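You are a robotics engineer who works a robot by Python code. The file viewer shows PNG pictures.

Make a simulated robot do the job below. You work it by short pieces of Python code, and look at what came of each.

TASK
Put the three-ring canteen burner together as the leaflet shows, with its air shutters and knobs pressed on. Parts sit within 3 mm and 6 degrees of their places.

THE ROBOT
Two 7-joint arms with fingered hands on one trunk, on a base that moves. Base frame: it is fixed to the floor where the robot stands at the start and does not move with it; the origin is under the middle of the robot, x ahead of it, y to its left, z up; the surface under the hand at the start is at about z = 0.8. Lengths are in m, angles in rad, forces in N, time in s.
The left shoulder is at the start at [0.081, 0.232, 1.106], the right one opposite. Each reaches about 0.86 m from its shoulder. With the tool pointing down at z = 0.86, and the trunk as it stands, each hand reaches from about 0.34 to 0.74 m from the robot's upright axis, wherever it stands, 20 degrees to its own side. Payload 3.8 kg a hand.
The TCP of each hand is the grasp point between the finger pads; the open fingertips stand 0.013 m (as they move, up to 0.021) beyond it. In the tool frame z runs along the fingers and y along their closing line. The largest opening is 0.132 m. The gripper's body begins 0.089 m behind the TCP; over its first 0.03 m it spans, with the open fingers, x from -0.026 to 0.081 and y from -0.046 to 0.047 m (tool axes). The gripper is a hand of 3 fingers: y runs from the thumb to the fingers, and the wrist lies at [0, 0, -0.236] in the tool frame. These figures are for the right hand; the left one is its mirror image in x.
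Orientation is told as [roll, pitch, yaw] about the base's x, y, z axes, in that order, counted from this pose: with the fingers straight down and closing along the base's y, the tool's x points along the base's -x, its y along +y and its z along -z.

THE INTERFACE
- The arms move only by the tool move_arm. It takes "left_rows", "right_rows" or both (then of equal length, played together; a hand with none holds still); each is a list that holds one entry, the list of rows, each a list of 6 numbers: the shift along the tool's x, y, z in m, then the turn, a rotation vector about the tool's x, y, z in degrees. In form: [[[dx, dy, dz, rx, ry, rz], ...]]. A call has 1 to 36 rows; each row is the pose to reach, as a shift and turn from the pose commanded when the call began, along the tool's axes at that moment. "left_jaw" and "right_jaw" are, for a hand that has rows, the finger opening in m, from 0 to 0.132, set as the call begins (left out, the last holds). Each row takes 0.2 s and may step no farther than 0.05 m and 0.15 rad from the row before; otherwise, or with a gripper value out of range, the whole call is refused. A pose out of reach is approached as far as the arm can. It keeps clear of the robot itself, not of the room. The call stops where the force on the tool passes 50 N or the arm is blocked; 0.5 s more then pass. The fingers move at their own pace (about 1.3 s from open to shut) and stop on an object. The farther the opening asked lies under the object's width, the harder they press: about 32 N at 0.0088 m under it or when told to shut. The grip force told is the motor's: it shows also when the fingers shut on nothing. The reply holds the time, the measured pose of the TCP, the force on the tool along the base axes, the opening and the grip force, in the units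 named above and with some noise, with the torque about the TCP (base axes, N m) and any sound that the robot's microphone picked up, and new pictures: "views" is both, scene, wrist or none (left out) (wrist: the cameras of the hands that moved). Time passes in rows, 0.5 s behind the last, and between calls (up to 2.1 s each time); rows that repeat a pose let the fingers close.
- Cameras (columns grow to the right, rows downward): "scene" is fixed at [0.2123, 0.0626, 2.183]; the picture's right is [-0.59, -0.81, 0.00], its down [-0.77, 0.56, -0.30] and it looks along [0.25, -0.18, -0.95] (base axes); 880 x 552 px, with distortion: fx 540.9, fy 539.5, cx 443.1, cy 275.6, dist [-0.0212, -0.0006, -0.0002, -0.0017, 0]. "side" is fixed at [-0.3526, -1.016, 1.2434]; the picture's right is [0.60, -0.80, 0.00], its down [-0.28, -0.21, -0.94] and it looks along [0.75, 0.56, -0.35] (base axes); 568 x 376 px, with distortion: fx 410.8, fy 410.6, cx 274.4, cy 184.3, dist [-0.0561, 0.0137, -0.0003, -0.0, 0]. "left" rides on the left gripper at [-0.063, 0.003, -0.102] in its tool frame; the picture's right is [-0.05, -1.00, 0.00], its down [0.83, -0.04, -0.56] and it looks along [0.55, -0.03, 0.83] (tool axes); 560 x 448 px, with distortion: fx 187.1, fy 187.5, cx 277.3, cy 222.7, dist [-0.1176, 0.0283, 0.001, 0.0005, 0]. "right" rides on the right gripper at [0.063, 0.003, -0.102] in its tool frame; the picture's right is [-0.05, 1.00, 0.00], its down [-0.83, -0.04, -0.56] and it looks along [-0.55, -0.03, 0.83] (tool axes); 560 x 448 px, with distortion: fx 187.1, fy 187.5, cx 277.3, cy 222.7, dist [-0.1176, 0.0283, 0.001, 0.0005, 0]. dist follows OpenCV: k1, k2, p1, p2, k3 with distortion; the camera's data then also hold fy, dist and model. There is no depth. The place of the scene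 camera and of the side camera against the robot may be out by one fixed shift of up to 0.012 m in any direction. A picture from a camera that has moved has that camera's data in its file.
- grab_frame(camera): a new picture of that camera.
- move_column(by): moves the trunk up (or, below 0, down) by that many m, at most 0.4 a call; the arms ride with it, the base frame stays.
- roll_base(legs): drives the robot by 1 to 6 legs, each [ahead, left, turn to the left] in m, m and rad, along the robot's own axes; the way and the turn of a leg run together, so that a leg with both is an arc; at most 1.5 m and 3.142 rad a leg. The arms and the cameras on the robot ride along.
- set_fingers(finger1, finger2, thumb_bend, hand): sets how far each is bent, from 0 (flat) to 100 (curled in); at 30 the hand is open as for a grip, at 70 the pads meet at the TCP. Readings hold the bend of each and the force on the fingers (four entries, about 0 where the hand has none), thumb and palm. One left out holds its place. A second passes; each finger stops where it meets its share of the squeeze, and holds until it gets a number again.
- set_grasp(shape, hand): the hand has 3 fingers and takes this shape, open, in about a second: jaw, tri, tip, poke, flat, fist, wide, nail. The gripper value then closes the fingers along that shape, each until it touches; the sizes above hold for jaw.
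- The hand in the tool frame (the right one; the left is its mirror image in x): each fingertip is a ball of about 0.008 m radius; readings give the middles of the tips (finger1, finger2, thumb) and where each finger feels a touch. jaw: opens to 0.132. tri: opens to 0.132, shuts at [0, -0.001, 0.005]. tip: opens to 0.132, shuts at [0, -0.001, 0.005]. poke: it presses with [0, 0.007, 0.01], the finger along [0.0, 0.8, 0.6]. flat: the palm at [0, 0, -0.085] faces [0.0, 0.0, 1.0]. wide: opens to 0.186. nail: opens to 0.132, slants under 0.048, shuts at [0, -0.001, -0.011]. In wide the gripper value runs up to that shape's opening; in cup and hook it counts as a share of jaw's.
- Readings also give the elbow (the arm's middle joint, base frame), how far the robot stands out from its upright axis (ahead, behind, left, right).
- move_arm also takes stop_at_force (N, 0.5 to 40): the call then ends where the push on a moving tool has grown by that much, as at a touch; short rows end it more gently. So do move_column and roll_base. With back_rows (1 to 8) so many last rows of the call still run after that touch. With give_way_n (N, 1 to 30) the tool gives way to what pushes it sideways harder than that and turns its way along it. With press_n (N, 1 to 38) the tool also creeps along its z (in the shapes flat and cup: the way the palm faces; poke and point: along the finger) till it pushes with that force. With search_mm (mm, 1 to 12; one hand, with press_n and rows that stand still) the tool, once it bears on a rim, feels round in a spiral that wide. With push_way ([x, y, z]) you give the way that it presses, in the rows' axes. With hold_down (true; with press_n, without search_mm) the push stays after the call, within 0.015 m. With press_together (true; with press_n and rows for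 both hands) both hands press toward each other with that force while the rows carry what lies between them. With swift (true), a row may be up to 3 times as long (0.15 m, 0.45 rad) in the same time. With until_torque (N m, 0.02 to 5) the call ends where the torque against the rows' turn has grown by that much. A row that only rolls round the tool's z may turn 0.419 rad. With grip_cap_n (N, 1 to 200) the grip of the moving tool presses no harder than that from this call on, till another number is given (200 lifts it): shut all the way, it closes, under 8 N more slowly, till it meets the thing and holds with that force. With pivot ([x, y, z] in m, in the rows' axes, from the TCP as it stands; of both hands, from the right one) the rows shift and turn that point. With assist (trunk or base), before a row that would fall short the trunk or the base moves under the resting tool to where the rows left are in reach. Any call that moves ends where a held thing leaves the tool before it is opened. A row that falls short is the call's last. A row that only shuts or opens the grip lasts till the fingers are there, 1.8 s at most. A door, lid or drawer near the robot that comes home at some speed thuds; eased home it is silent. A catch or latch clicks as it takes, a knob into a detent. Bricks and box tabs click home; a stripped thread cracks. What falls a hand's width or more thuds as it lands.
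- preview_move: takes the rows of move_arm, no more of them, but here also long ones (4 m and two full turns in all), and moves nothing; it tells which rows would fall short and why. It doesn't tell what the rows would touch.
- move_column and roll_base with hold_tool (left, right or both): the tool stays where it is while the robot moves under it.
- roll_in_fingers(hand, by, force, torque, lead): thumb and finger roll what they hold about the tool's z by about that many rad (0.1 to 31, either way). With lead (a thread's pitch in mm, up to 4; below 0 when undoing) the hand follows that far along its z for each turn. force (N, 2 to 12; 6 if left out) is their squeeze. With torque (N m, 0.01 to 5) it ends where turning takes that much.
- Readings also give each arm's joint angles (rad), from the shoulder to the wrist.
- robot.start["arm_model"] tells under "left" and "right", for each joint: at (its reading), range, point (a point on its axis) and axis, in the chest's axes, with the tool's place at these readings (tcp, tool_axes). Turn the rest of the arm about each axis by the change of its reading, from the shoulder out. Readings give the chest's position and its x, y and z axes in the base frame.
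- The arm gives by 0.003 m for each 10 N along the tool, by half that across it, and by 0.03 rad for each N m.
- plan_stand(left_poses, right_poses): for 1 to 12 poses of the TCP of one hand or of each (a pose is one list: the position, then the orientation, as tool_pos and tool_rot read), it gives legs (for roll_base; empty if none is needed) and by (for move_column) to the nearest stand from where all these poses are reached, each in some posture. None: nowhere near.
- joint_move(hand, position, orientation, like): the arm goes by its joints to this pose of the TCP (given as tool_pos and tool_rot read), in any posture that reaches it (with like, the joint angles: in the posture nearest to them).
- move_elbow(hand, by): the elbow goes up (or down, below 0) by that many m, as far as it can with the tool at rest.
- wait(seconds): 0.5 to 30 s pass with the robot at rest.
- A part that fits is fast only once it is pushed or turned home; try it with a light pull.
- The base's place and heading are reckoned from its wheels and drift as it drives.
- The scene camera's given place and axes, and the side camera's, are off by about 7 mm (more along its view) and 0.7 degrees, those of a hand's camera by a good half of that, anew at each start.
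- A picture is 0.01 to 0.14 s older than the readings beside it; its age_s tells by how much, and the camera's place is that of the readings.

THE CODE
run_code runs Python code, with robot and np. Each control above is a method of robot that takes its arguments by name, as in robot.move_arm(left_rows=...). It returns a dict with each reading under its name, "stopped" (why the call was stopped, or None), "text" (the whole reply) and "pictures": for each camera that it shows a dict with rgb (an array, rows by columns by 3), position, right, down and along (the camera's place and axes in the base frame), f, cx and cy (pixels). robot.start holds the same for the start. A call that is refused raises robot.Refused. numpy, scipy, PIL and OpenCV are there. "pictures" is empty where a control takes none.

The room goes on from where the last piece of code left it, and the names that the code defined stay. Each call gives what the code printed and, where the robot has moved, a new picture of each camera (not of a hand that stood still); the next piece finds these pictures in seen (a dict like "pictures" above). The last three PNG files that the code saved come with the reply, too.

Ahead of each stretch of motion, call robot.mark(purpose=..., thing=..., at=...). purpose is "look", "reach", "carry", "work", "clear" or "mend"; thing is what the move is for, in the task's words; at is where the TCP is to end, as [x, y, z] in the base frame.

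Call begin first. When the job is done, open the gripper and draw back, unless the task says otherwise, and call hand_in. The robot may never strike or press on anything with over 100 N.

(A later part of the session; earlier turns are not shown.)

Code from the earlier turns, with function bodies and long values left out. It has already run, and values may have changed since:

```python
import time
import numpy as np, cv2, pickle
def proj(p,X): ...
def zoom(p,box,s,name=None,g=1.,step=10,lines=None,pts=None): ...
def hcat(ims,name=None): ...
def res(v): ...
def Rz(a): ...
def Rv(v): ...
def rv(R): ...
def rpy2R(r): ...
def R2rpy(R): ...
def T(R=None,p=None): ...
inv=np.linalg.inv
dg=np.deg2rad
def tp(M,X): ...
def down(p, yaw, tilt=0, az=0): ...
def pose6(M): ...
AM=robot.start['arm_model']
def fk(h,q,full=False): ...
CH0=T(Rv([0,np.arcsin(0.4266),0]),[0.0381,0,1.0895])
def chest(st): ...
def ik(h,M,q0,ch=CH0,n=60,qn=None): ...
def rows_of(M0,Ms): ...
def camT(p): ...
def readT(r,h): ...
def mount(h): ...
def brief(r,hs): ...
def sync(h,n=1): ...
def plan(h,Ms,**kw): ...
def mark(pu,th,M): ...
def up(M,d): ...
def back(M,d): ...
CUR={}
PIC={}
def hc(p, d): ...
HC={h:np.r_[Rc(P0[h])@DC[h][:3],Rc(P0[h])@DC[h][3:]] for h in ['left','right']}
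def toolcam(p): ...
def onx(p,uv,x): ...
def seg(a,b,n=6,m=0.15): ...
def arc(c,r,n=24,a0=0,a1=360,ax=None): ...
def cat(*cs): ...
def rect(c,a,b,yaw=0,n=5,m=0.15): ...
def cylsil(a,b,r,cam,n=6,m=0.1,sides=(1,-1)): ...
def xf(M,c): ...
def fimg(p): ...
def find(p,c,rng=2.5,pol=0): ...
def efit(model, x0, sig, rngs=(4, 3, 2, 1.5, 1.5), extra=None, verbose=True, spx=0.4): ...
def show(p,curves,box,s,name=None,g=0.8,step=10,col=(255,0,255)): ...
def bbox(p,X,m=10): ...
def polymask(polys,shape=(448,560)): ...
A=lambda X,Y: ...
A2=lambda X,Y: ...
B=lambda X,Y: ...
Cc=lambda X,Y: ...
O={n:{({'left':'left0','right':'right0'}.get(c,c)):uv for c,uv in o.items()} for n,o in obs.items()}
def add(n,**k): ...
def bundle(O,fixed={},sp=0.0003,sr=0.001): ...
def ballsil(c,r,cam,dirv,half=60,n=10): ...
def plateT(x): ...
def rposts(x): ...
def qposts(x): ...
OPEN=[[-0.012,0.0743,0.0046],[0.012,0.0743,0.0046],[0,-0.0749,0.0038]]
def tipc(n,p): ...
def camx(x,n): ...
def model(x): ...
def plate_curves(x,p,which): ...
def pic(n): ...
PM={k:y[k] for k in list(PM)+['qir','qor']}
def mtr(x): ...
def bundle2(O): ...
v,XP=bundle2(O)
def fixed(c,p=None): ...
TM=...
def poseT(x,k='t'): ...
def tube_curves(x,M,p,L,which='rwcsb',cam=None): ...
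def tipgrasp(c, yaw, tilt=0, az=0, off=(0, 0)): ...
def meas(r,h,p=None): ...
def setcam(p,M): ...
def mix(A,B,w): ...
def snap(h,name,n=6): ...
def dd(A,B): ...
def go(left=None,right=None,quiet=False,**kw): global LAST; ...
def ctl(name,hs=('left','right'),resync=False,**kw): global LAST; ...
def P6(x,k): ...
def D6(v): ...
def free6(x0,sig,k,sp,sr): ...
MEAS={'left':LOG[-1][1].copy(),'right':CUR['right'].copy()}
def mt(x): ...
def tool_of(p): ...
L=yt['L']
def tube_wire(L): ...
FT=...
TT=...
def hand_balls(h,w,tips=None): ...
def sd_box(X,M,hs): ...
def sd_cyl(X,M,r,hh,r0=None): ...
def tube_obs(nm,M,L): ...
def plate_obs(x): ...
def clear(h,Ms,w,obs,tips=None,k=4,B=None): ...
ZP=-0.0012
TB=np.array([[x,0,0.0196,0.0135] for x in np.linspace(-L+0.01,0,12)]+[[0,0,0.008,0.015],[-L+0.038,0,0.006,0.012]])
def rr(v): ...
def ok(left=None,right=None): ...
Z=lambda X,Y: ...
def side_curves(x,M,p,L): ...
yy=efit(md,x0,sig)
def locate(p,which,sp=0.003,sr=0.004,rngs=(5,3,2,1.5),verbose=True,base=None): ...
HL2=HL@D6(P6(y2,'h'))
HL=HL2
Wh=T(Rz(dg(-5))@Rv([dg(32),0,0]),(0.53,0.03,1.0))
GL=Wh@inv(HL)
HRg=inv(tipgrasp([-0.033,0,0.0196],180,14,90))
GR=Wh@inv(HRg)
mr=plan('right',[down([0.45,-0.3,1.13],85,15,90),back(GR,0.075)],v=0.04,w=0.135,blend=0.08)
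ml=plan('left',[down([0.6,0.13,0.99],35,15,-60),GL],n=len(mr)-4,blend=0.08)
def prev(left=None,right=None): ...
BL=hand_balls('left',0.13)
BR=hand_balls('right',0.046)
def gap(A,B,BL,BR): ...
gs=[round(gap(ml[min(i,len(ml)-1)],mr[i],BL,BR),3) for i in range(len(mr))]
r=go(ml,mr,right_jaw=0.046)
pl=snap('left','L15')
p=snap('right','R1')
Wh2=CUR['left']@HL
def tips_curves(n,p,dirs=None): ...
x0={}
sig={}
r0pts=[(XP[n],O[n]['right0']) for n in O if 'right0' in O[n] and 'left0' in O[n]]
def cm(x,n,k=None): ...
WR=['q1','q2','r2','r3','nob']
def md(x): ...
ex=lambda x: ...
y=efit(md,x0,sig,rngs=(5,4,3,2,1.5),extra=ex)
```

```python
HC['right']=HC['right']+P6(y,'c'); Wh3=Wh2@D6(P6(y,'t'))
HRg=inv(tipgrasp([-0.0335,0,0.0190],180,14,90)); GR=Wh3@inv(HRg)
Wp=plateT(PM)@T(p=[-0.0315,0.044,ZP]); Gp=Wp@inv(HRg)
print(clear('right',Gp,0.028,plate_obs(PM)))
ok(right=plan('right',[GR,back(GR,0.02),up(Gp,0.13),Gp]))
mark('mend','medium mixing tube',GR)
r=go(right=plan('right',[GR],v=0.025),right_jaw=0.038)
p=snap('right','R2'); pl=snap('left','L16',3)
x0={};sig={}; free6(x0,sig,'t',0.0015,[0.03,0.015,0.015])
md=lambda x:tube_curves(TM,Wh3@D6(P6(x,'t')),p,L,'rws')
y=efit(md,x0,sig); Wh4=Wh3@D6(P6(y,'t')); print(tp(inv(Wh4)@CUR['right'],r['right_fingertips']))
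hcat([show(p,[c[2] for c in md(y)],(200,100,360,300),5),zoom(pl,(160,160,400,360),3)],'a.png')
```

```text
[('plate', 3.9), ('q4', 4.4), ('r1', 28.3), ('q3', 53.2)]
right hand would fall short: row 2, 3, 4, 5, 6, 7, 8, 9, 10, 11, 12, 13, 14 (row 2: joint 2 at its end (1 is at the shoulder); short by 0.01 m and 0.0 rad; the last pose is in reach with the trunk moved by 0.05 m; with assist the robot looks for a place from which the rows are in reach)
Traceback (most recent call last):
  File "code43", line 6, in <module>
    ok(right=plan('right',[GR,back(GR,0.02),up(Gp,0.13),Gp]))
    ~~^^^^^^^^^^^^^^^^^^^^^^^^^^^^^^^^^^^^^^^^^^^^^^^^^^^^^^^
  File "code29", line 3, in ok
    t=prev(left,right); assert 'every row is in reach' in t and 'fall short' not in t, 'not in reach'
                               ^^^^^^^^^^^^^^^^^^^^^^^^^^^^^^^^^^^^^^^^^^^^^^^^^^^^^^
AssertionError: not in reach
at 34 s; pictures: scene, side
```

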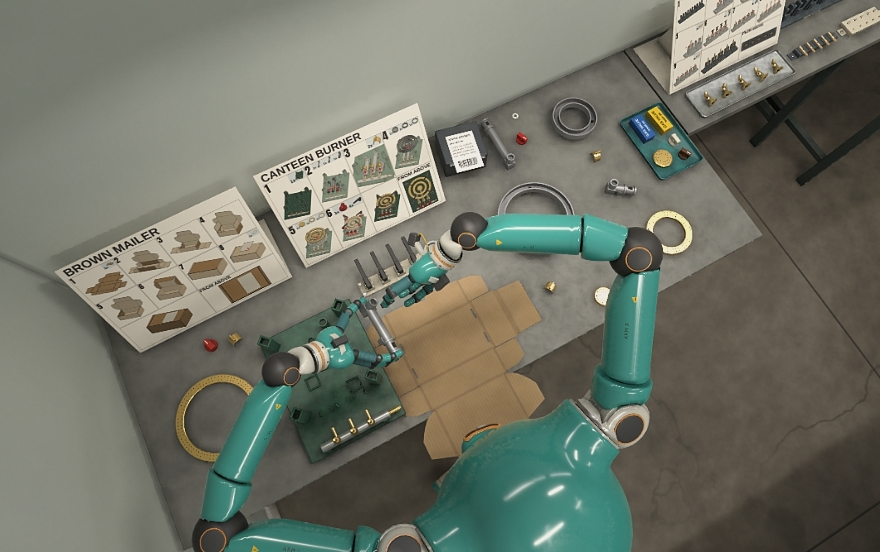

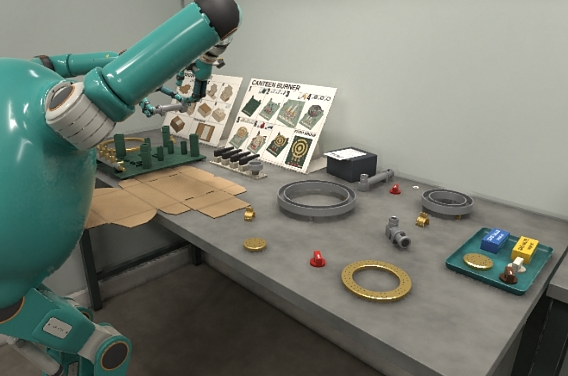

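```python
def manifold(h,M,q,ch=CH0,step=0.08,n=60,sgn=1,lim=True):
    m=AM[h]; lo,hi=np.array(m['range']).T; out=[]; q=np.array(q,float); prevn=None; G=inv(ch)@M
    for k in range(n):
        for it in range(6):
            E,pts,axs=fk(h,q,True); e=np.r_[G[:3,3]-E[:3,3],0.3*rv(G[:3,:3]@E[:3,:3].T)]
            J=np.r_[np.cross(axs,E[:3,3]-pts).T,0.3*axs.T]; q=q+np.linalg.pinv(J)@e
        nv=np.linalg.svd(J)[2][-1]
        if prevn is None: nv*=sgn*np.sign(nv[0]+1e-9)
        elif nv@prevn<0: nv=-nv
        prevn=nv; out.append((q.copy(),tp(ch,pts[3]),bool(((q>lo)&(q<hi)).all()))); q=q+step*nv
    return out
for q,el,okk in manifold('right',CUR['right'],r['right_joint angles'],step=0.25,n=22): print(q.round(2),el.round(3),okk)
q,e,el=ik('right',Gp,[1.8,0.5,-0.8,1.0,-1.3,1.2,-0.4]); print(q,e,el)
for sg in (1,-1):
  for q_,el,okk in manifold('right',Gp,q,step=0.3,n=7,sgn=sg): print(q_.round(2),el.round(3),okk)
print(robot.plan_stand(right_poses=[pose6(Gp)])['text']); print(robot.plan_stand(right_poses=[pose6(up(Gp,0.1))])['text'])
```

```text
[-0.46  2.56  1.1   1.7  -0.33  0.82 -0.95] [ 0.259 -0.407  1.27 ] True
[-0.36  2.59  0.95  1.7  -0.19  0.8  -1.06] [ 0.253 -0.396  1.286] False
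[-0.27  2.64  0.82  1.7  -0.05  0.79 -1.16] [ 0.246 -0.383  1.302] False
[-0.19  2.7   0.69  1.71  0.1   0.79 -1.28] [ 0.239 -0.367  1.317] False
[-0.12  2.76  0.57  1.71  0.26  0.81 -1.4 ] [ 0.233 -0.349  1.33 ] False
[-0.06  2.84  0.45  1.72  0.41  0.84 -1.52] [ 0.226 -0.328  1.343] False
[-0.02  2.92  0.34  1.72  0.57  0.89 -1.64] [ 0.22  -0.303  1.354] False
[ 0.02  3.02  0.23  1.72  0.72  0.95 -1.74] [ 0.215 -0.275  1.362] False
[ 0.04  3.13  0.12  1.72  0.87  1.03 -1.84] [ 0.21  -0.244  1.366] False
[ 0.05  3.24  0.01  1.72  1.01  1.14 -1.93] [ 0.207 -0.21   1.366] False
[ 0.04  3.36 -0.1   1.72  1.14  1.25 -1.99] [ 0.206 -0.174  1.36 ] False
[ 0.02  3.49 -0.22  1.72  1.26  1.38 -2.04] [ 0.207 -0.139  1.348] False
[-0.02  3.61 -0.34  1.72  1.37  1.51 -2.08] [ 0.21  -0.107  1.331] False
[-0.07  3.72 -0.47  1.72  1.48  1.64 -2.1 ] [ 0.215 -0.078  1.309] False
[-0.14  3.83 -0.61  1.71  1.58  1.77 -2.1 ] [ 0.222 -0.054  1.284] False
[-0.22  3.92 -0.75  1.71  1.68  1.89 -2.1 ] [ 0.23  -0.035  1.257] False
[-0.32  3.99 -0.9   1.7   1.79  2.01 -2.07] [ 0.239 -0.022  1.229] False
[-0.43  4.05 -1.05  1.7   1.9   2.11 -2.04] [ 0.247 -0.014  1.202] False
[-0.54  4.08 -1.21  1.69  2.01  2.2  -2.  ] [ 0.256 -0.011  1.177] False
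[-0.66  4.11 -1.36  1.69  2.13  2.29 -1.94] [ 0.264 -0.01   1.152] False
[-0.77  4.12 -1.51  1.69  2.26  2.36 -1.87] [ 0.272 -0.013  1.13 ] False
[-0.88  4.12 -1.66  1.69  2.4   2.42 -1.78] [ 0.28  -0.018  1.109] False
[ 1.9944  0.1174 -1.2758  1.0922 -1.6515  1.3194 -0.0321] 7.8618717979723e-05 [ 0.3833 -0.1118  1.0726]
[ 1.99  0.12 -1.28  1.09 -1.65  1.32 -0.03] [ 0.383 -0.112  1.073] True
[ 2.1   0.14 -1.45  1.09 -1.47  1.2  -0.03] [ 0.384 -0.11   1.103] True
[ 2.2   0.14 -1.62  1.09 -1.28  1.08 -0.06] [ 0.379 -0.103  1.132] True
[ 2.3   0.13 -1.78  1.09 -1.08  0.98 -0.11] [ 0.371 -0.093  1.157] True
[ 2.39  0.1  -1.94  1.09 -0.88  0.89 -0.18] [ 0.36  -0.081  1.179] True
[ 2.48  0.06 -2.08  1.09 -0.66  0.82 -0.28] [ 0.347 -0.067  1.195] True
[ 2.55  0.02 -2.21  1.08 -0.44  0.77 -0.39] [ 0.332 -0.052  1.208] True
[ 1.99  0.12 -1.28  1.09 -1.65  1.32 -0.03] [ 0.383 -0.112  1.073] True
[ 1.89  0.07 -1.1   1.09 -1.83  1.44 -0.05] [ 0.378 -0.109  1.042] True
[ 1.8   0.02 -0.93  1.08 -2.01  1.55 -0.1 ] [ 0.368 -0.102  1.014] True
[ 1.72 -0.06 -0.77  1.08 -2.2   1.66 -0.16] [ 0.354 -0.091  0.99 ] True
[ 1.65 -0.14 -0.6   1.08 -2.4   1.74 -0.24] [ 0.338 -0.076  0.971] True
[ 1.59 -0.23 -0.44  1.07 -2.59  1.81 -0.33] [ 0.319 -0.06   0.957] True
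[ 1.55 -0.33 -0.29  1.07 -2.8   1.86 -0.43] [ 0.3   -0.042  0.948] True
legs: [[0.0, 0.15, 0.0]]
by: 0.0
legs: [[0.075, 0.15, 0.0]]
by: 0.0
at 34 s; pictures: scene, side
```

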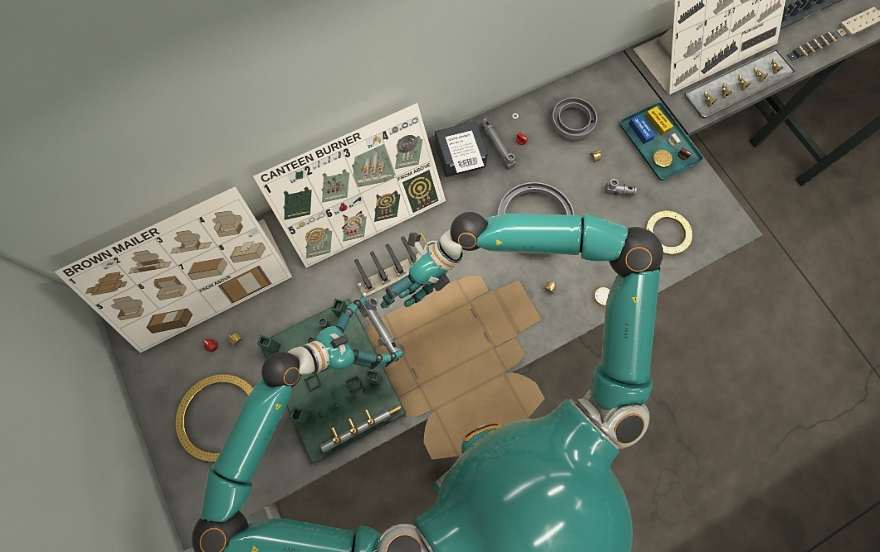

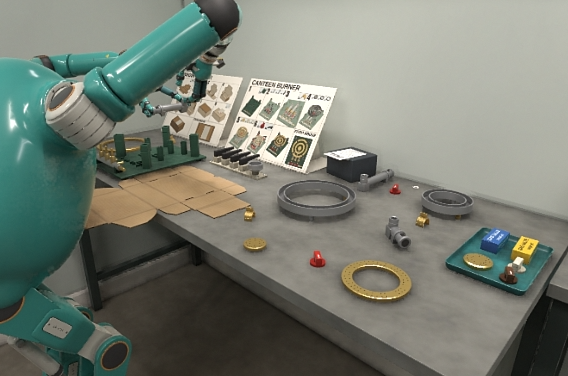

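```python
def stT(st): return T(Rz(dg(st[2])),[st[0],st[1],0])
ST=(0,0,0)
def reach(st,left=None,right=None):
    A=stT(ST)@inv(stT(st)); kw={}
    if left: kw['left_poses']=[pose6(A@M) for M in left]
    if right: kw['right_poses']=[pose6(A@M) for M in right]
    o=robot.plan_stand(**kw); return (o['legs']==[] and not o['by']),o['legs'],o['by']
t=time.time()
for st in [(0,0.03,0),(0,0.06,0),(0,0.1,0),(0,0,8),(0,0.05,8),(-0.02,0.12,-8),(0,0.15,-8)]:
    print(st,reach(st,right=[Gp,up(Gp,0.1)]),ik('right',Gp,[1.8,0.5,-0.8,1.0,-1.3,1.2,-0.4],chest(st))[0].round(2))
print(time.time()-t)
```

```text
(0, 0.03, 0) (False, [[0.0, 0.15, 0.0]], 0.0) [ 1.96  0.22 -1.27  1.24 -1.66  1.33  0.01]
(0, 0.06, 0) (False, [[0.0, 0.0, 0.262]], 0.0) [ 1.93  0.31 -1.27  1.36 -1.67  1.34  0.03]
(0, 0.1, 0) (False, [[0.0, 0.075, 0.0]], 0.0) [ 1.89  0.43 -1.25  1.51 -1.69  1.35  0.05]
(0, 0, 8) (False, [[0.0, 0.15, 0.0]], 0.0) [ 1.94  0.32 -1.27  1.3  -1.68  1.33  0.11]
(0, 0.05, 8) (False, [[0.0, 0.075, 0.0]], 0.0) [ 1.88  0.48 -1.26  1.51 -1.7   1.34  0.15]
(-0.02, 0.12, -8) (False, [[0.0, 0.15, 0.0]], 0.0) [ 1.92  0.28 -1.25  1.3  -1.65  1.35 -0.14]
(0, 0.15, -8) (False, [[0.0, 0.075, 0.0]], 0.0) [ 1.89  0.39 -1.24  1.49 -1.67  1.36 -0.07]
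2.883397102355957
at 34 s; pictures: scene, side
```

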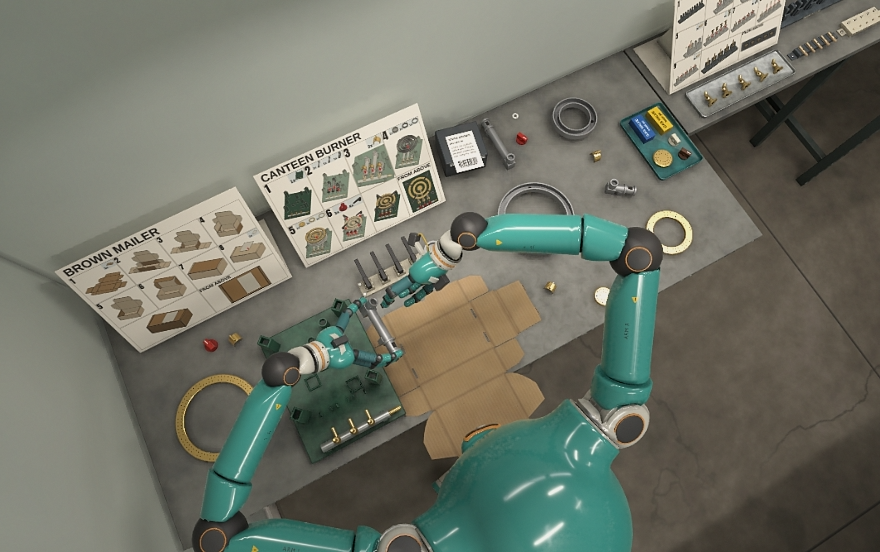

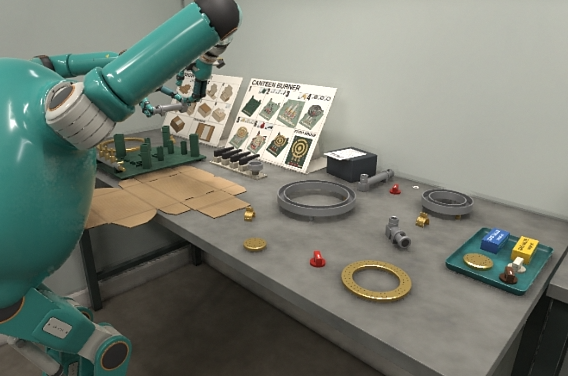

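```python
MY=np.diag([1,-1,1,1.]); 
def mirror(M): # right pose -> left pose
    return MY@M@np.diag([-1,1,1,1.])
for st in [(0,0,0),(0,0.04,0),(0,0.08,0),(0,0.12,0),(0,0.16,0),(0,0.05,10),(0,0.1,10)]:
    A=inv(stT(st)); M=mirror(A@Gp)
    mid=down([0.5,0.05,1.0],90)
    ms=plan('left',[mid,up(M,0.1),M],v=0.045,w=0.14)
    t=robot.preview_move(left_rows=[rows_of(CUR['left'],ms)])['text'].split('\n')[0]
    print(st,len(ms),np.round(pose6(M),2),t[:230])
```

```text
(0, 0, 0) 22 [ 0.47 -0.23  0.84 -0.24  0.    0.15] left hand would fall short: row 11, 12, 13, 14, 15, 16, 17, 18, 19, 20, 21, 22 (row 11: the arm would meet the other arm; short by 0.008 m and 0.035 rad; another posture of the arm reaches the last pose; with assist the robot look
(0, 0.04, 0) 22 [ 0.47 -0.19  0.84 -0.24  0.    0.15] left hand would fall short: row 12, 13, 14, 15, 16, 17, 18, 19, 20, 21, 22 (row 12: the arm would meet the other arm; short by 0.022 m and 0.122 rad; the last pose is in reach with the trunk moved by 0.05 m; with assist the robot 
(0, 0.08, 0) 22 [ 0.47 -0.15  0.84 -0.24  0.    0.15] left hand would fall short: row 12, 13, 14, 15, 16, 17, 18, 19, 20, 21, 22 (row 12: the arm would meet the other arm; short by 0.009 m and 0.052 rad; the last pose is in reach with the trunk moved by 0.05 m; with assist the robot 
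(0, 0.12, 0) 22 [ 0.47 -0.11  0.84 -0.24  0.    0.15] left hand would fall short: row 13, 14, 15, 16, 17, 18, 19, 20, 21, 22 (row 13: the arm would meet the other arm; short by 0.01 m and 0.087 rad; the last pose is in reach with the trunk moved by 0.05 m; with assist the robot looks
(0, 0.16, 0) 22 [ 0.47 -0.07  0.84 -0.24  0.    0.15] left hand would fall short: row 15, 16, 17, 18, 19, 20, 21, 22 (row 15: the arm would meet the other arm; short by 0.012 m and 0.122 rad; the last pose is in reach with the trunk moved by 0.05 m; with assist the robot looks for a 
(0, 0.05, 10) 21 [ 0.5  -0.1   0.84 -0.24  0.    0.32] left hand would fall short: row 13, 14, 15, 16, 17, 18, 19, 20, 21 (row 13: the arm would meet the other arm; short by 0.015 m and 0.122 rad; the last pose is in reach with the trunk moved by 0.05 m; with assist the robot looks fo
(0, 0.1, 10) 21 [ 0.49 -0.05  0.84 -0.24  0.    0.32] left hand would fall short: row 15, 16, 17, 18, 19, 20, 21 (row 15: the arm would meet the other arm; short by 0.004 m and 0.035 rad; the last pose is in reach with the trunk moved by 0.05 m; with assist the robot looks for a plac
at 34 s; pictures: scene, side
```

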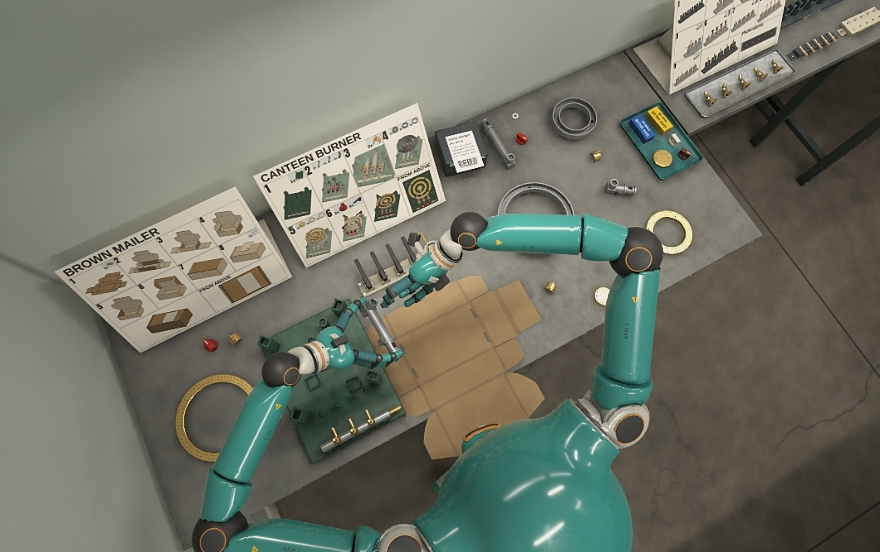

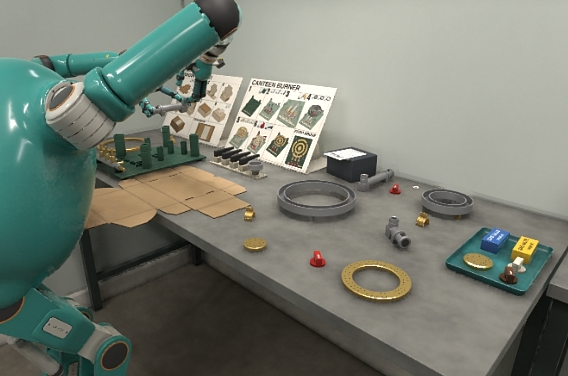

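```python
HLr=inv(CUR['left'])@Wh3
Wt=CUR['right']@HRg; GL2=Wt@inv(HLr)
ms=plan('left',[GL2],v=0.022); ok(left=ms)
mark('mend','medium mixing tube',GL2)
r=go(left=ms)
MEAS['right']=meas(r,'right')
p=snap('right','R2'); pl=snap('left','L16',3)
x0={};sig={}; free6(x0,sig,'t',0.0015,[0.03,0.015,0.015])
md=lambda x:tube_curves(TM,Wt@D6(P6(x,'t')),p,L,'rws')
y=efit(md,x0,sig); Wh4=Wt@D6(P6(y,'t')); print(tp(inv(Wh4)@CUR['right'],r['right_fingertips'])); print(tp(inv(Wh4)@CUR['right'],[0,0,0.0045]))
hcat([show(p,[c[2] for c in md(y)],(200,100,360,300),5),zoom(pl,(160,160,400,360),3)],'a.png')
```

```text
every row is in reach
t=35.7 stopped: None
  left pos [0.4719, -0.0229, 1.0689] rot [-0.053, 0.994, 1.466] F [0.2, 0.2, -0.8] M [-0.01, 0.0, -0.03] w 0.1254 g 27.8
     q [1.911, 1.189, -1.101, 1.883, -0.862, 0.85, 0.922] elbow [0.3364, 0.4303, 1.1504] ff [14.3, 14.4, 0.1, 0.0, 28.5, 0.0]
  > left joints allow a turn about the tool's z of: [4.189, -3.316]
     meas [ 0.4709 -0.0229  1.0694] minus goal [-0.97  0.51 -1.47 -0.24 -0.4  -0.32] 
t0=-0.0002(0.0003) t1=0.0006(0.0004) t2=-0.0001(0.0005) t3=-0.0037(0.0077) t4=-0.0043(0.0038) t5=0.0021(0.0031)
  n 79 median px 0.13 in 0.7px 0.9
[[-0.021  -0.0299  0.0119]
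 [-0.0455 -0.0298  0.0109]
 [-0.0332  0.0298  0.028 ]]
[-0.0332 -0.0006  0.0193]
at 36 s; pictures: scene, left, side, a.png
```

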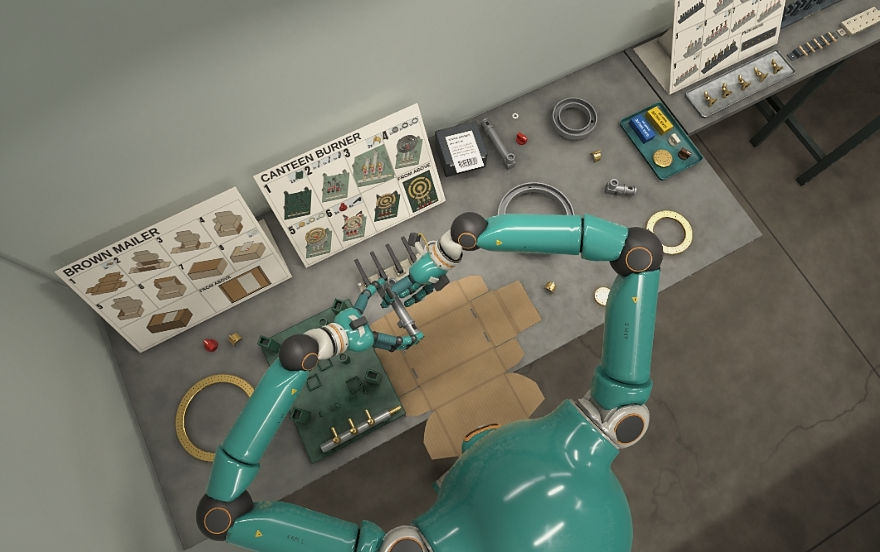

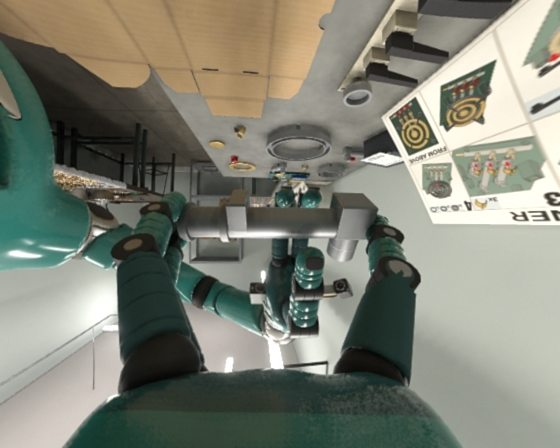

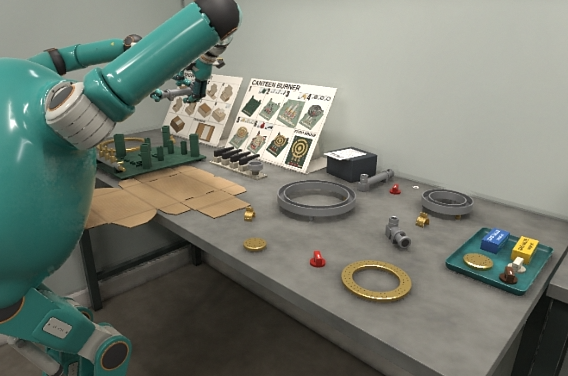

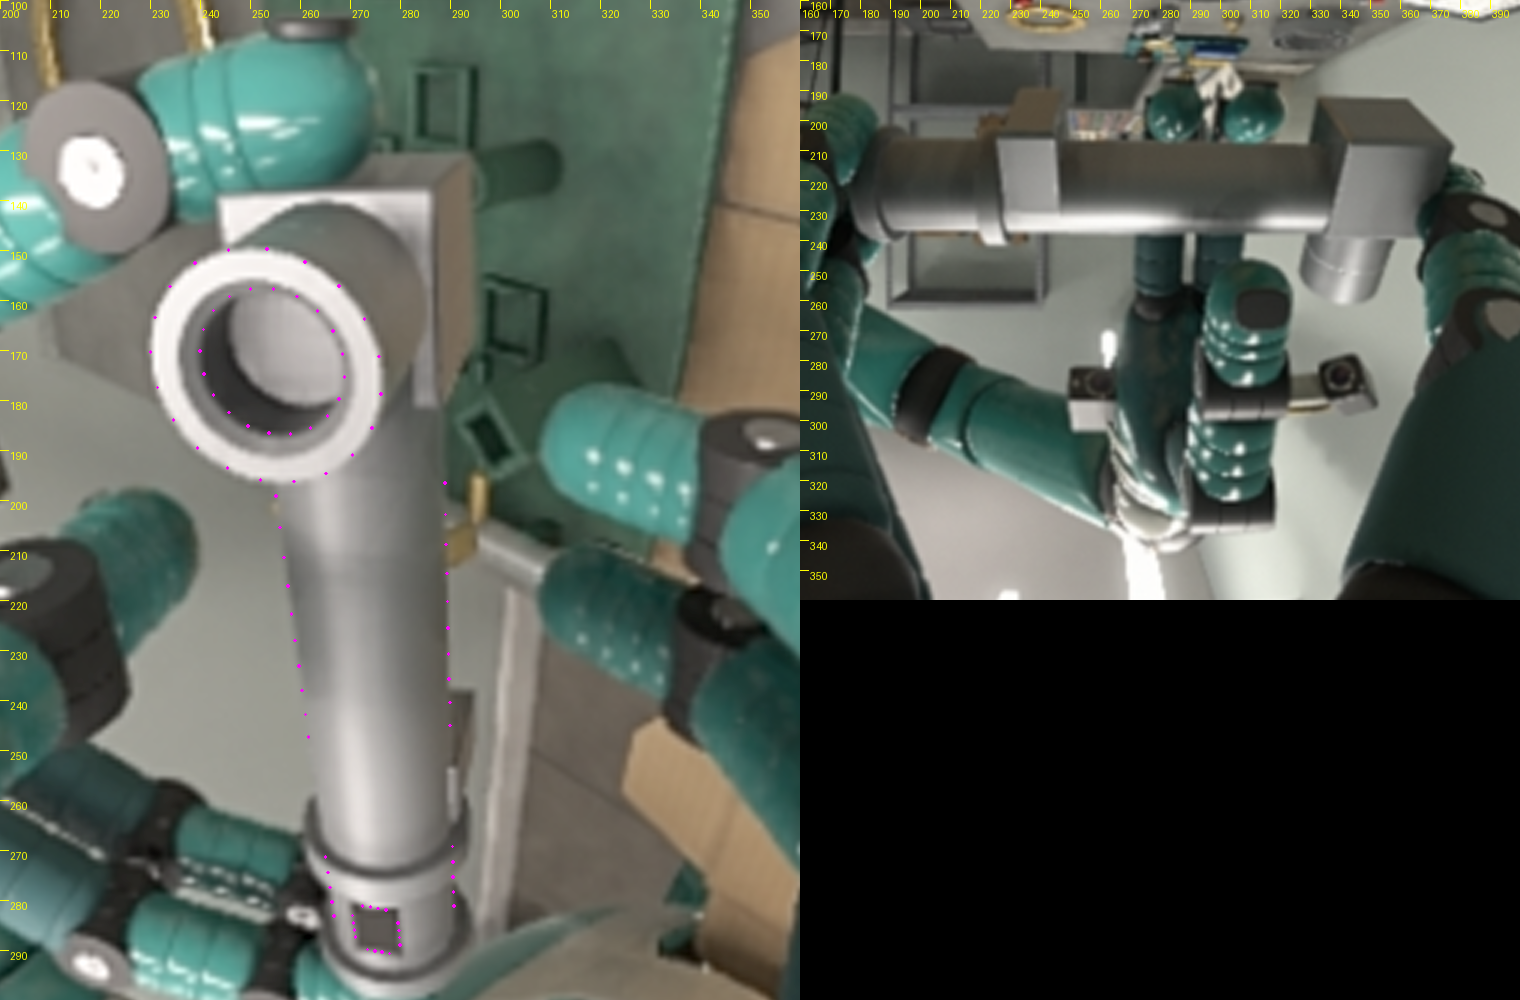

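```python
mark('mend','medium mixing tube',CUR['right'])
r=go(right=[CUR['right']],right_jaw=0.010); print(r['right_fingertips'],r['left_wrist_force'],r['left_finger forces'])
p=snap('right','R3',3); show(p,[c[2] for c in tube_curves(TM,Wh4,p,L,'rws')],(200,100,360,300),5,'a.png')
```

```text
t=37.0 stopped: None
  right pos [0.4914, -0.0339, 1.0696] rot [-0.8, 0.003, 3.054] F [-0.3, 2.6, -0.1] M [-0.02, -0.01, 0.01] w 0.0202 g 32.0
     q [-0.468, 2.562, 1.1, 1.693, -0.33, 0.819, -0.958] elbow [0.2591, -0.4064, 1.2696] ff [13.3, 13.5, 0.0, 0.0, 28.3, 0.1]
  > right joints allow a turn about the tool's z of: [3.84, -2.443]
     meas [ 0.4921 -0.0335  1.07  ] minus goal [ 0.87  0.95 -1.89 -0.2  -0.13 -0.06] 
[[0.0115, 0.0167, 0.0037], [-0.012, 0.0161, 0.0032], [-0.0005, -0.0156, 0.0022]] [-0.1, -1.7, -0.6] [14.1, 14.6, 0.0, 0.0, 28.2, 0.0]
at 37 s; pictures: scene, right, side, a.png
```

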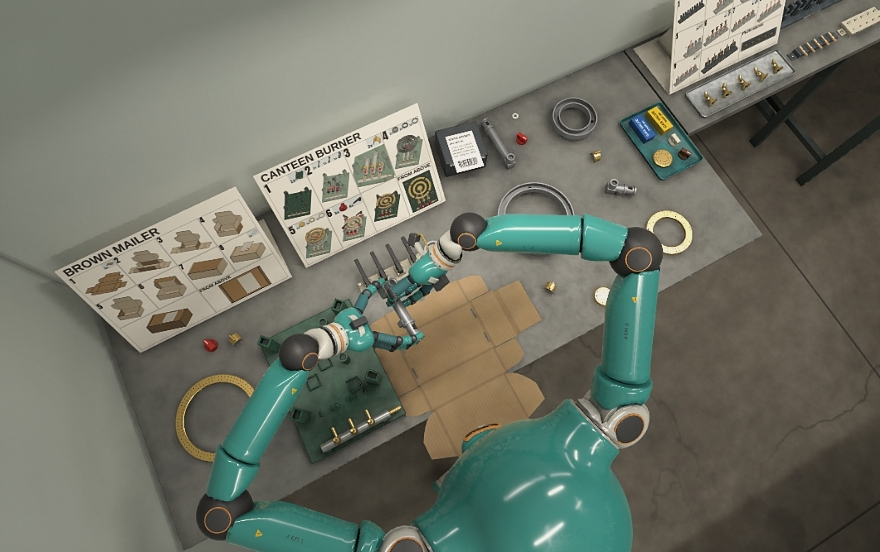

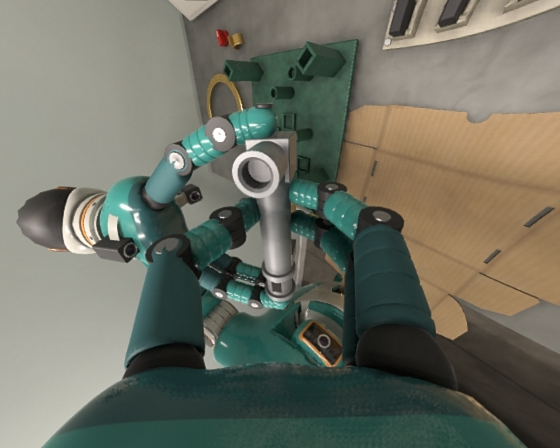

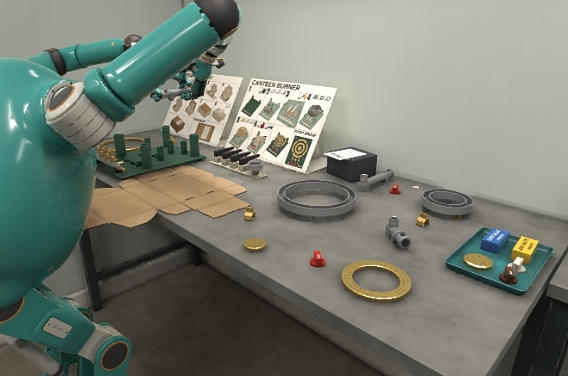

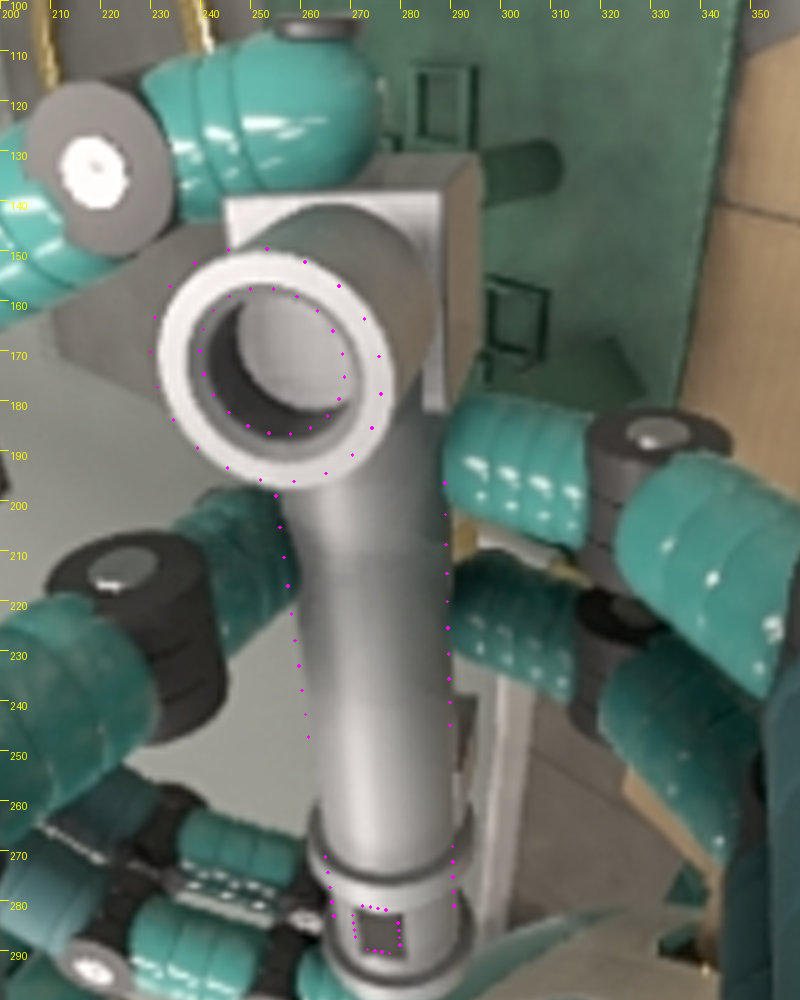

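```python
pl=snap('left','L17',4)
Wl=CUR['left']@HL; tr_=tp(CUR['right'],r['right_fingertips'])
print('tips in tube frame via left',tp(inv(Wl),tr_))
cs=[c[2] for c in side_curves(yy,Wl,pl,L)]+[ballsil(c,rr_,pl['position'],[1,0,0],180,30) for c,rr_ in zip(tr_,(0.008,0.008,0.009))]
show(pl,cs,(230,170,390,300),8,'a.png')
pr=pic('R3'); show(pr,[ballsil(c,rr_,pr['position'],[1,0,0],180,30) for c,rr_ in zip(tr_,(0.008,0.008,0.009))],(220,160,340,250),8,'b.png')
```

```text
tips in tube frame via left [[-0.022  -0.0174  0.0159]
 [-0.0455 -0.0169  0.0164]
 [-0.0339  0.0134  0.0259]]
at 37 s; pictures: a.png, b.png
```

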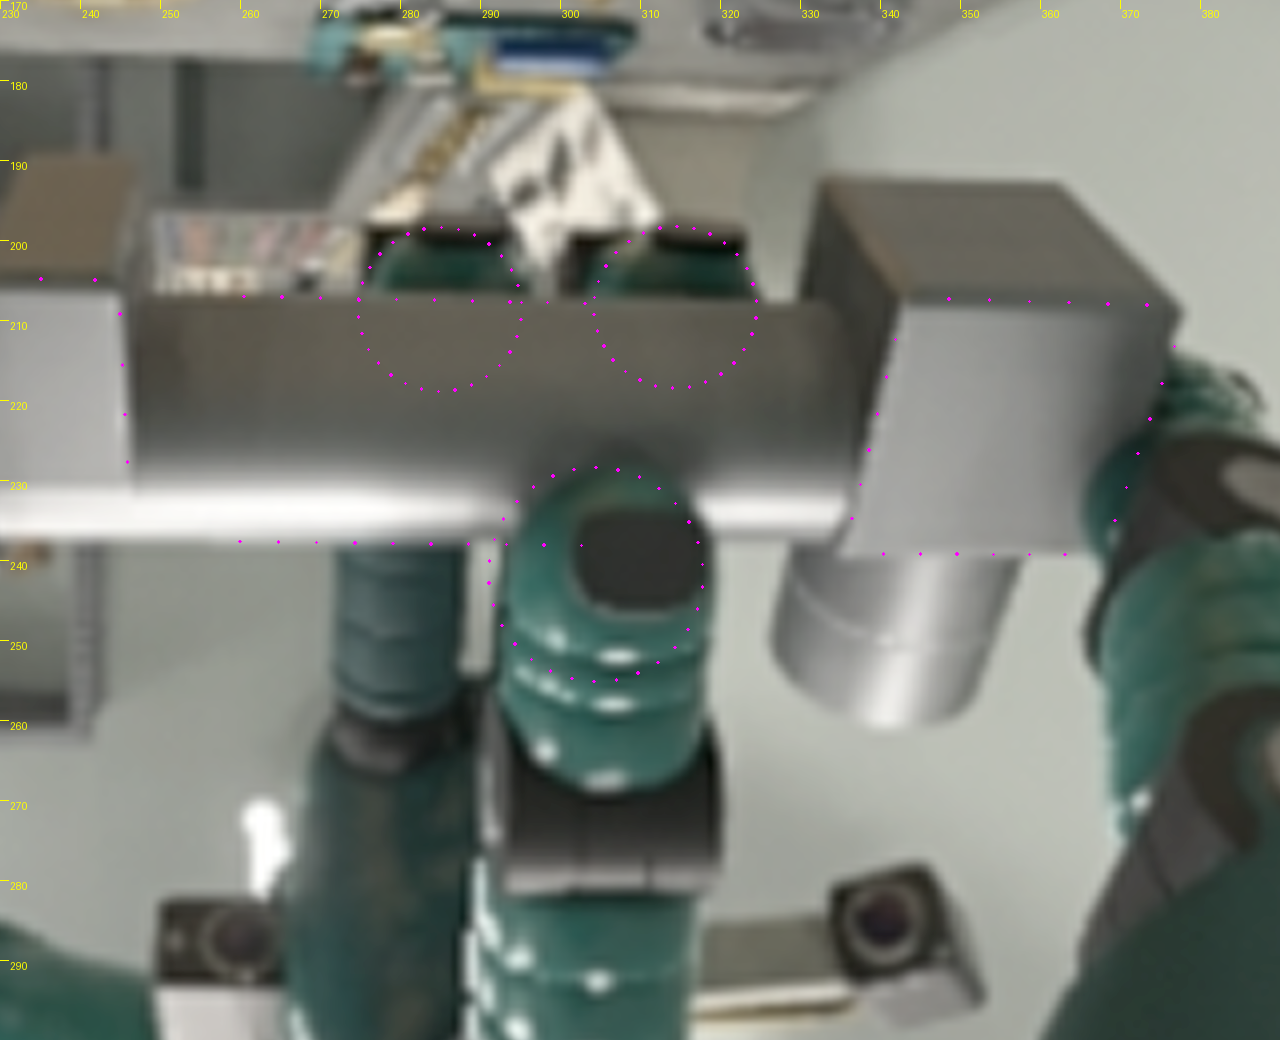

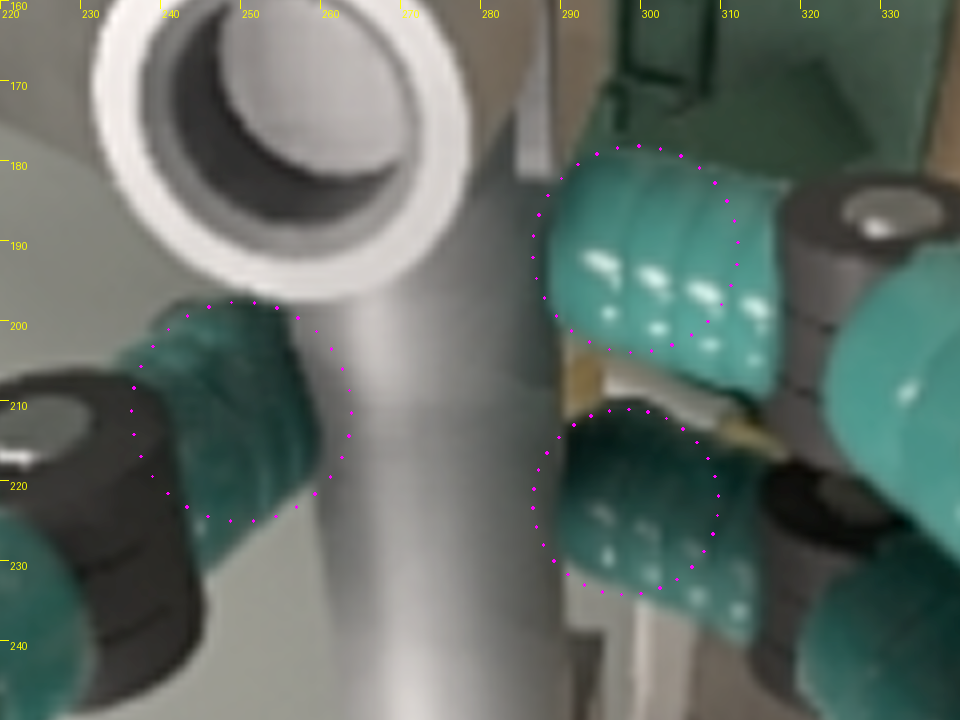

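```python
PARKL=down([0.50,0.42,1.06],100)
mark('clear','medium mixing tube',PARKL)
r=go(left=[CUR['left']],left_jaw=0.152,quiet=True); print(r['left_width'],r['right_finger forces'],r['right_fingertips'],r['right_wrist_force'])
assert r['right_grip_force']>20
ms=plan('left',[back(CUR['left'],0.09),PARKL],v=0.045,blend=0.05); ok(left=ms)
r=go(left=ms); print(r['right_finger forces'],r['right_fingertips'],r['right_wrist_force'])
p=snap('right','R4'); pt=toolcam(p); HR=inv(CUR['right'])@Wh4
def fit_tube(pt,H,L,which='rws',sp=0.002,sr=(0.05,0.03,0.03),rngs=(5,3,2,1.5),name='a.png',s=5):
    x0={};sig={}; free6(x0,sig,'t',sp,sr)
    md=lambda x:tube_curves(TM,H@D6(P6(x,'t')),pt,L,which)
    y=efit(md,x0,sig,rngs=rngs); cs=[c[2] for c in md(y)]
    if name: show(pt,cs,bbox(pt,np.vstack([c[0] for c in cs]),18),s,name)
    return H@D6(P6(y,'t'))
HR=fit_tube(pt,HR,L); print(HR)
qn=np.array(r['right_joint angles']); qt=ik('right',up(Gp,0.12),[1.8,0.5,-0.8,1.0,-1.3,1.2,-0.4])[0]; print(qt)
for s in np.linspace(0,1,9): print(round(s,2),np.round(pose6(CH0@fk('right',qn+(qt-qn)*s)),2))
```

```text
0.1517 [14.0, 14.2, 0.1, 0.0, 27.4, 0.1] [[0.0115, 0.0167, 0.0037], [-0.012, 0.0161, 0.0032], [-0.0005, -0.0156, 0.0022]] [0.2, 0.0, 0.4]
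every row is in reach
t=41.4 stopped: None
  left pos [0.5008, 0.4221, 1.0577] rot [-0.004, 0.008, 1.741] F [0.8, 0.4, 0.0] M [-0.01, -0.04, 0.01] w 0.1518 g 0.0
     q [1.976, 1.599, -1.15, 1.492, -1.328, 1.88, 0.579] elbow [0.2308, 0.5065, 1.1944] ff [0.0, 0.0, 0.1, 0.0, 0.1, 0.1]
  > left joints allow a turn about the tool's z of: [3.491, -2.443]
     meas [0.4999 0.4213 1.0577] minus goal [-0.14  1.35 -2.27 -0.36 -0.36 -0.19] 
[13.9, 14.2, 0.0, 0.1, 27.3, 0.1] [[0.0115, 0.0167, 0.0037], [-0.012, 0.0161, 0.0032], [-0.0005, -0.0156, 0.0022]] [0.0, 0.4, -1.8]
t0=-0.0000(0.0003) t1=-0.0005(0.0004) t2=0.0011(0.0005) t3=0.0245(0.0089) t4=-0.0053(0.0040) t5=0.0021(0.0032)
  n 80 median px 0.19 in 0.7px 0.86
[[ 0.9999 -0.0044 -0.0095  0.0332]
 [-0.0064 -0.9751 -0.2216  0.0042]
 [-0.0083  0.2217 -0.9751  0.022 ]
 [ 0.      0.      0.      1.    ]]
[ 2.188   0.1563 -1.1661  1.0522 -1.5169  1.4797 -0.0452]
0.0 [ 0.49 -0.04  1.06 -0.8  -0.01  3.05]
0.12 [ 0.56 -0.21  1.14 -0.85  0.12  2.68]
0.25 [ 0.56 -0.36  1.15 -1.    0.04  2.37]
0.38 [ 0.57 -0.43  1.09 -1.09 -0.19  2.25]
0.5 [ 0.61 -0.37  1.01 -1.1  -0.44  2.31]
0.62 [ 0.64 -0.22  0.96 -1.04 -0.6   2.51]
0.75 [ 0.62 -0.02  0.95 -0.86 -0.59  2.72]
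0.88 [ 0.55  0.14  0.96 -0.57 -0.39  2.87]
1.0 [ 0.47  0.23  0.96 -0.24  0.    2.99]
at 41 s; pictures: scene, left, side, a.png
```

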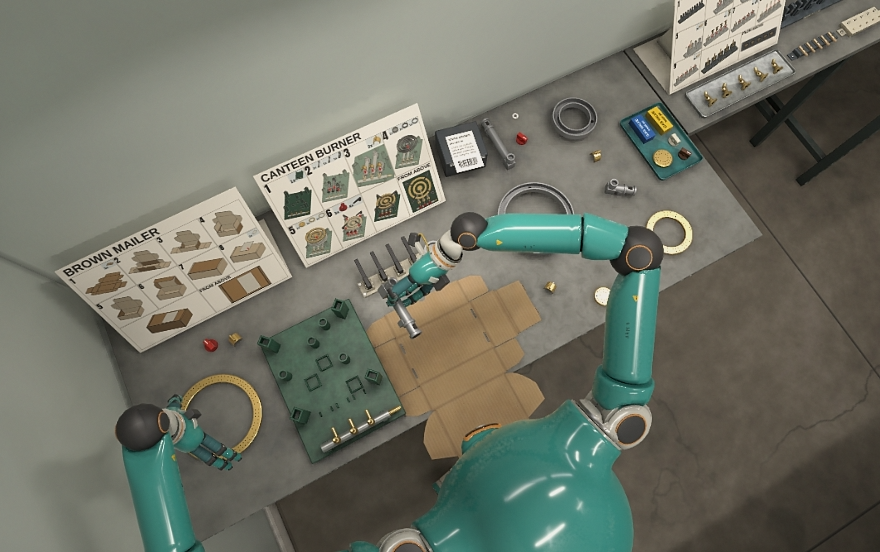

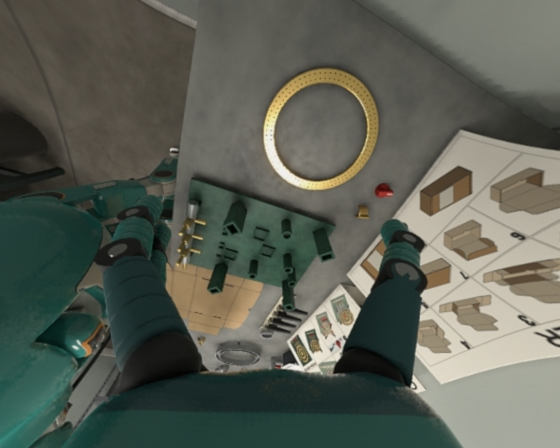

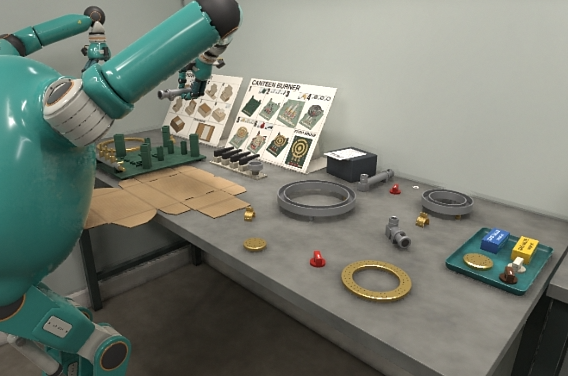

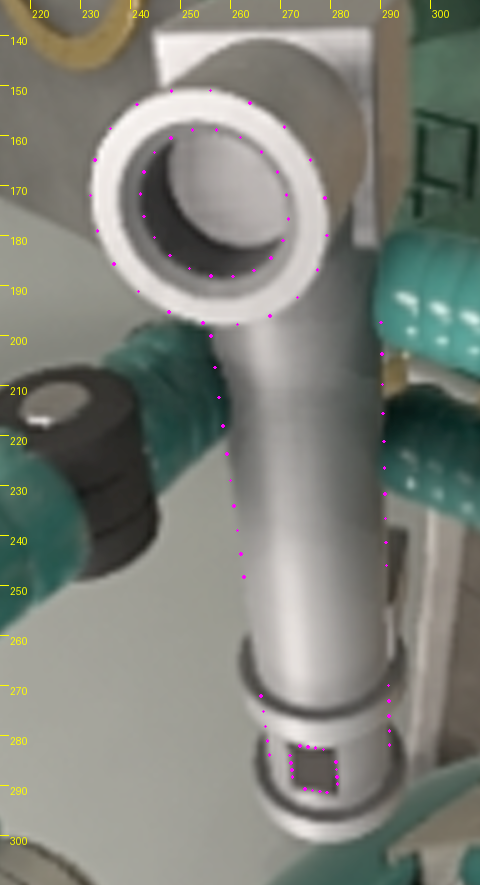

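```python
for pos in [(0.47,-0.12,1.05),(0.46,-0.2,1.05),(0.45,-0.28,1.05)]:
  M=T(CUR['right'][:3,:3],pos)
  for q0 in ([1.0,1.3,-0.1,2.0,-1,1,-0.5],[1.5,1.3,-0.5,2.0,-1,1,-0.5]):
    q,e,el=ik('right',M,q0); ps_=np.array([pose6(CH0@fk('right',qn+(q-qn)*s)) for s in np.linspace(0,1,11)])
    a,b=ps_[0,:3],ps_[-1,:3]; u=(b-a)/np.linalg.norm(b-a); tt=np.clip((ps_[:,:3]-a)@u,0,np.linalg.norm(b-a)); dev=np.linalg.norm(ps_[:,:3]-a-np.outer(tt,u),axis=1).max()
    print(pos,q.round(2),round(e,4),el.round(2),'dev',dev.round(3),'min z',ps_[:,2].min().round(3),'max x',ps_[:,0].max().round(2))
```

```text
(0.47, -0.12, 1.05) [ 1.41  1.29 -0.42  1.95 -1.1   1.33 -0.46] 0.0 [ 0.28 -0.49  1.07] dev 0.173 min z 1.05 max x 0.51
(0.47, -0.12, 1.05) [ 1.5   1.39 -0.58  1.95 -1.01  1.23 -0.52] 0.0 [ 0.27 -0.5   1.1 ] dev 0.171 min z 1.05 max x 0.51
(0.46, -0.2, 1.05) [ 1.16  1.43 -0.19  1.89 -0.97  1.43 -0.65] 0.0 [ 0.23 -0.52  1.07] dev 0.102 min z 1.05 max x 0.51
(0.46, -0.2, 1.05) [ 1.27  1.57 -0.41  1.9  -0.84  1.3  -0.75] 0.0 [ 0.21 -0.53  1.11] dev 0.098 min z 1.05 max x 0.51
(0.45, -0.28, 1.05) [ 0.89  1.52  0.06  1.77 -0.87  1.54 -0.86] 0.0 [ 0.19 -0.54  1.08] dev 0.08 min z 1.05 max x 0.5
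(0.45, -0.28, 1.05) [ 0.95  1.76 -0.22  1.78 -0.66  1.37 -1.04] 0.0 [ 0.16 -0.55  1.14] dev 0.07 min z 1.05 max x 0.51
at 41 s; pictures: none, as the robot has not moved
```

```python
M=T(CUR['right'][:3,:3],(0.47,-0.14,1.05)); q,e,el=ik('right',M,[1.4,1.3,-0.4,2.0,-1,1,-0.5]); print(q)
mark('mend','medium mixing tube',M)
p6=pose6(M)
r=ctl('joint_move',hs=['right'],hand='right',position=p6[:3],orientation=p6[3:],like=[float(x) for x in q])
print(dd(MEAS['right'],M))
if np.abs(dd(MEAS['right'],M)[:3]).max()<4: CUR['right']=M.copy()
else: CUR['right']=MEAS['right'].copy()
p=snap('right','R5'); HR2=fit_tube(toolcam(p),HR,L); print(dd(HR2,HR))
Gp=Wp@inv(HR2); ms=plan('right',[T(p=[0,-0.04,0.13])@Gp,up(Gp,0.025)],v=0.04,blend=0.05); prev(right=ms+[Gp])
print(clear('right',ms,0.02,plate_obs(PM)),clear('right',[M@HR2 for M in ms],0,plate_obs(PM),B=TB))
```

```text
[ 1.4152  1.3942 -0.4821  1.9343 -1.0057  1.2847 -0.5528]
Traceback (most recent call last):
  File "code52", line 5, in <module>
    r=ctl('joint_move',hs=['right'],hand='right',position=p6[:3],orientation=p6[3:],like=[float(x) for x in q])
Refused: it found no way there; nothing moved
at 41 s; pictures: scene, side
```

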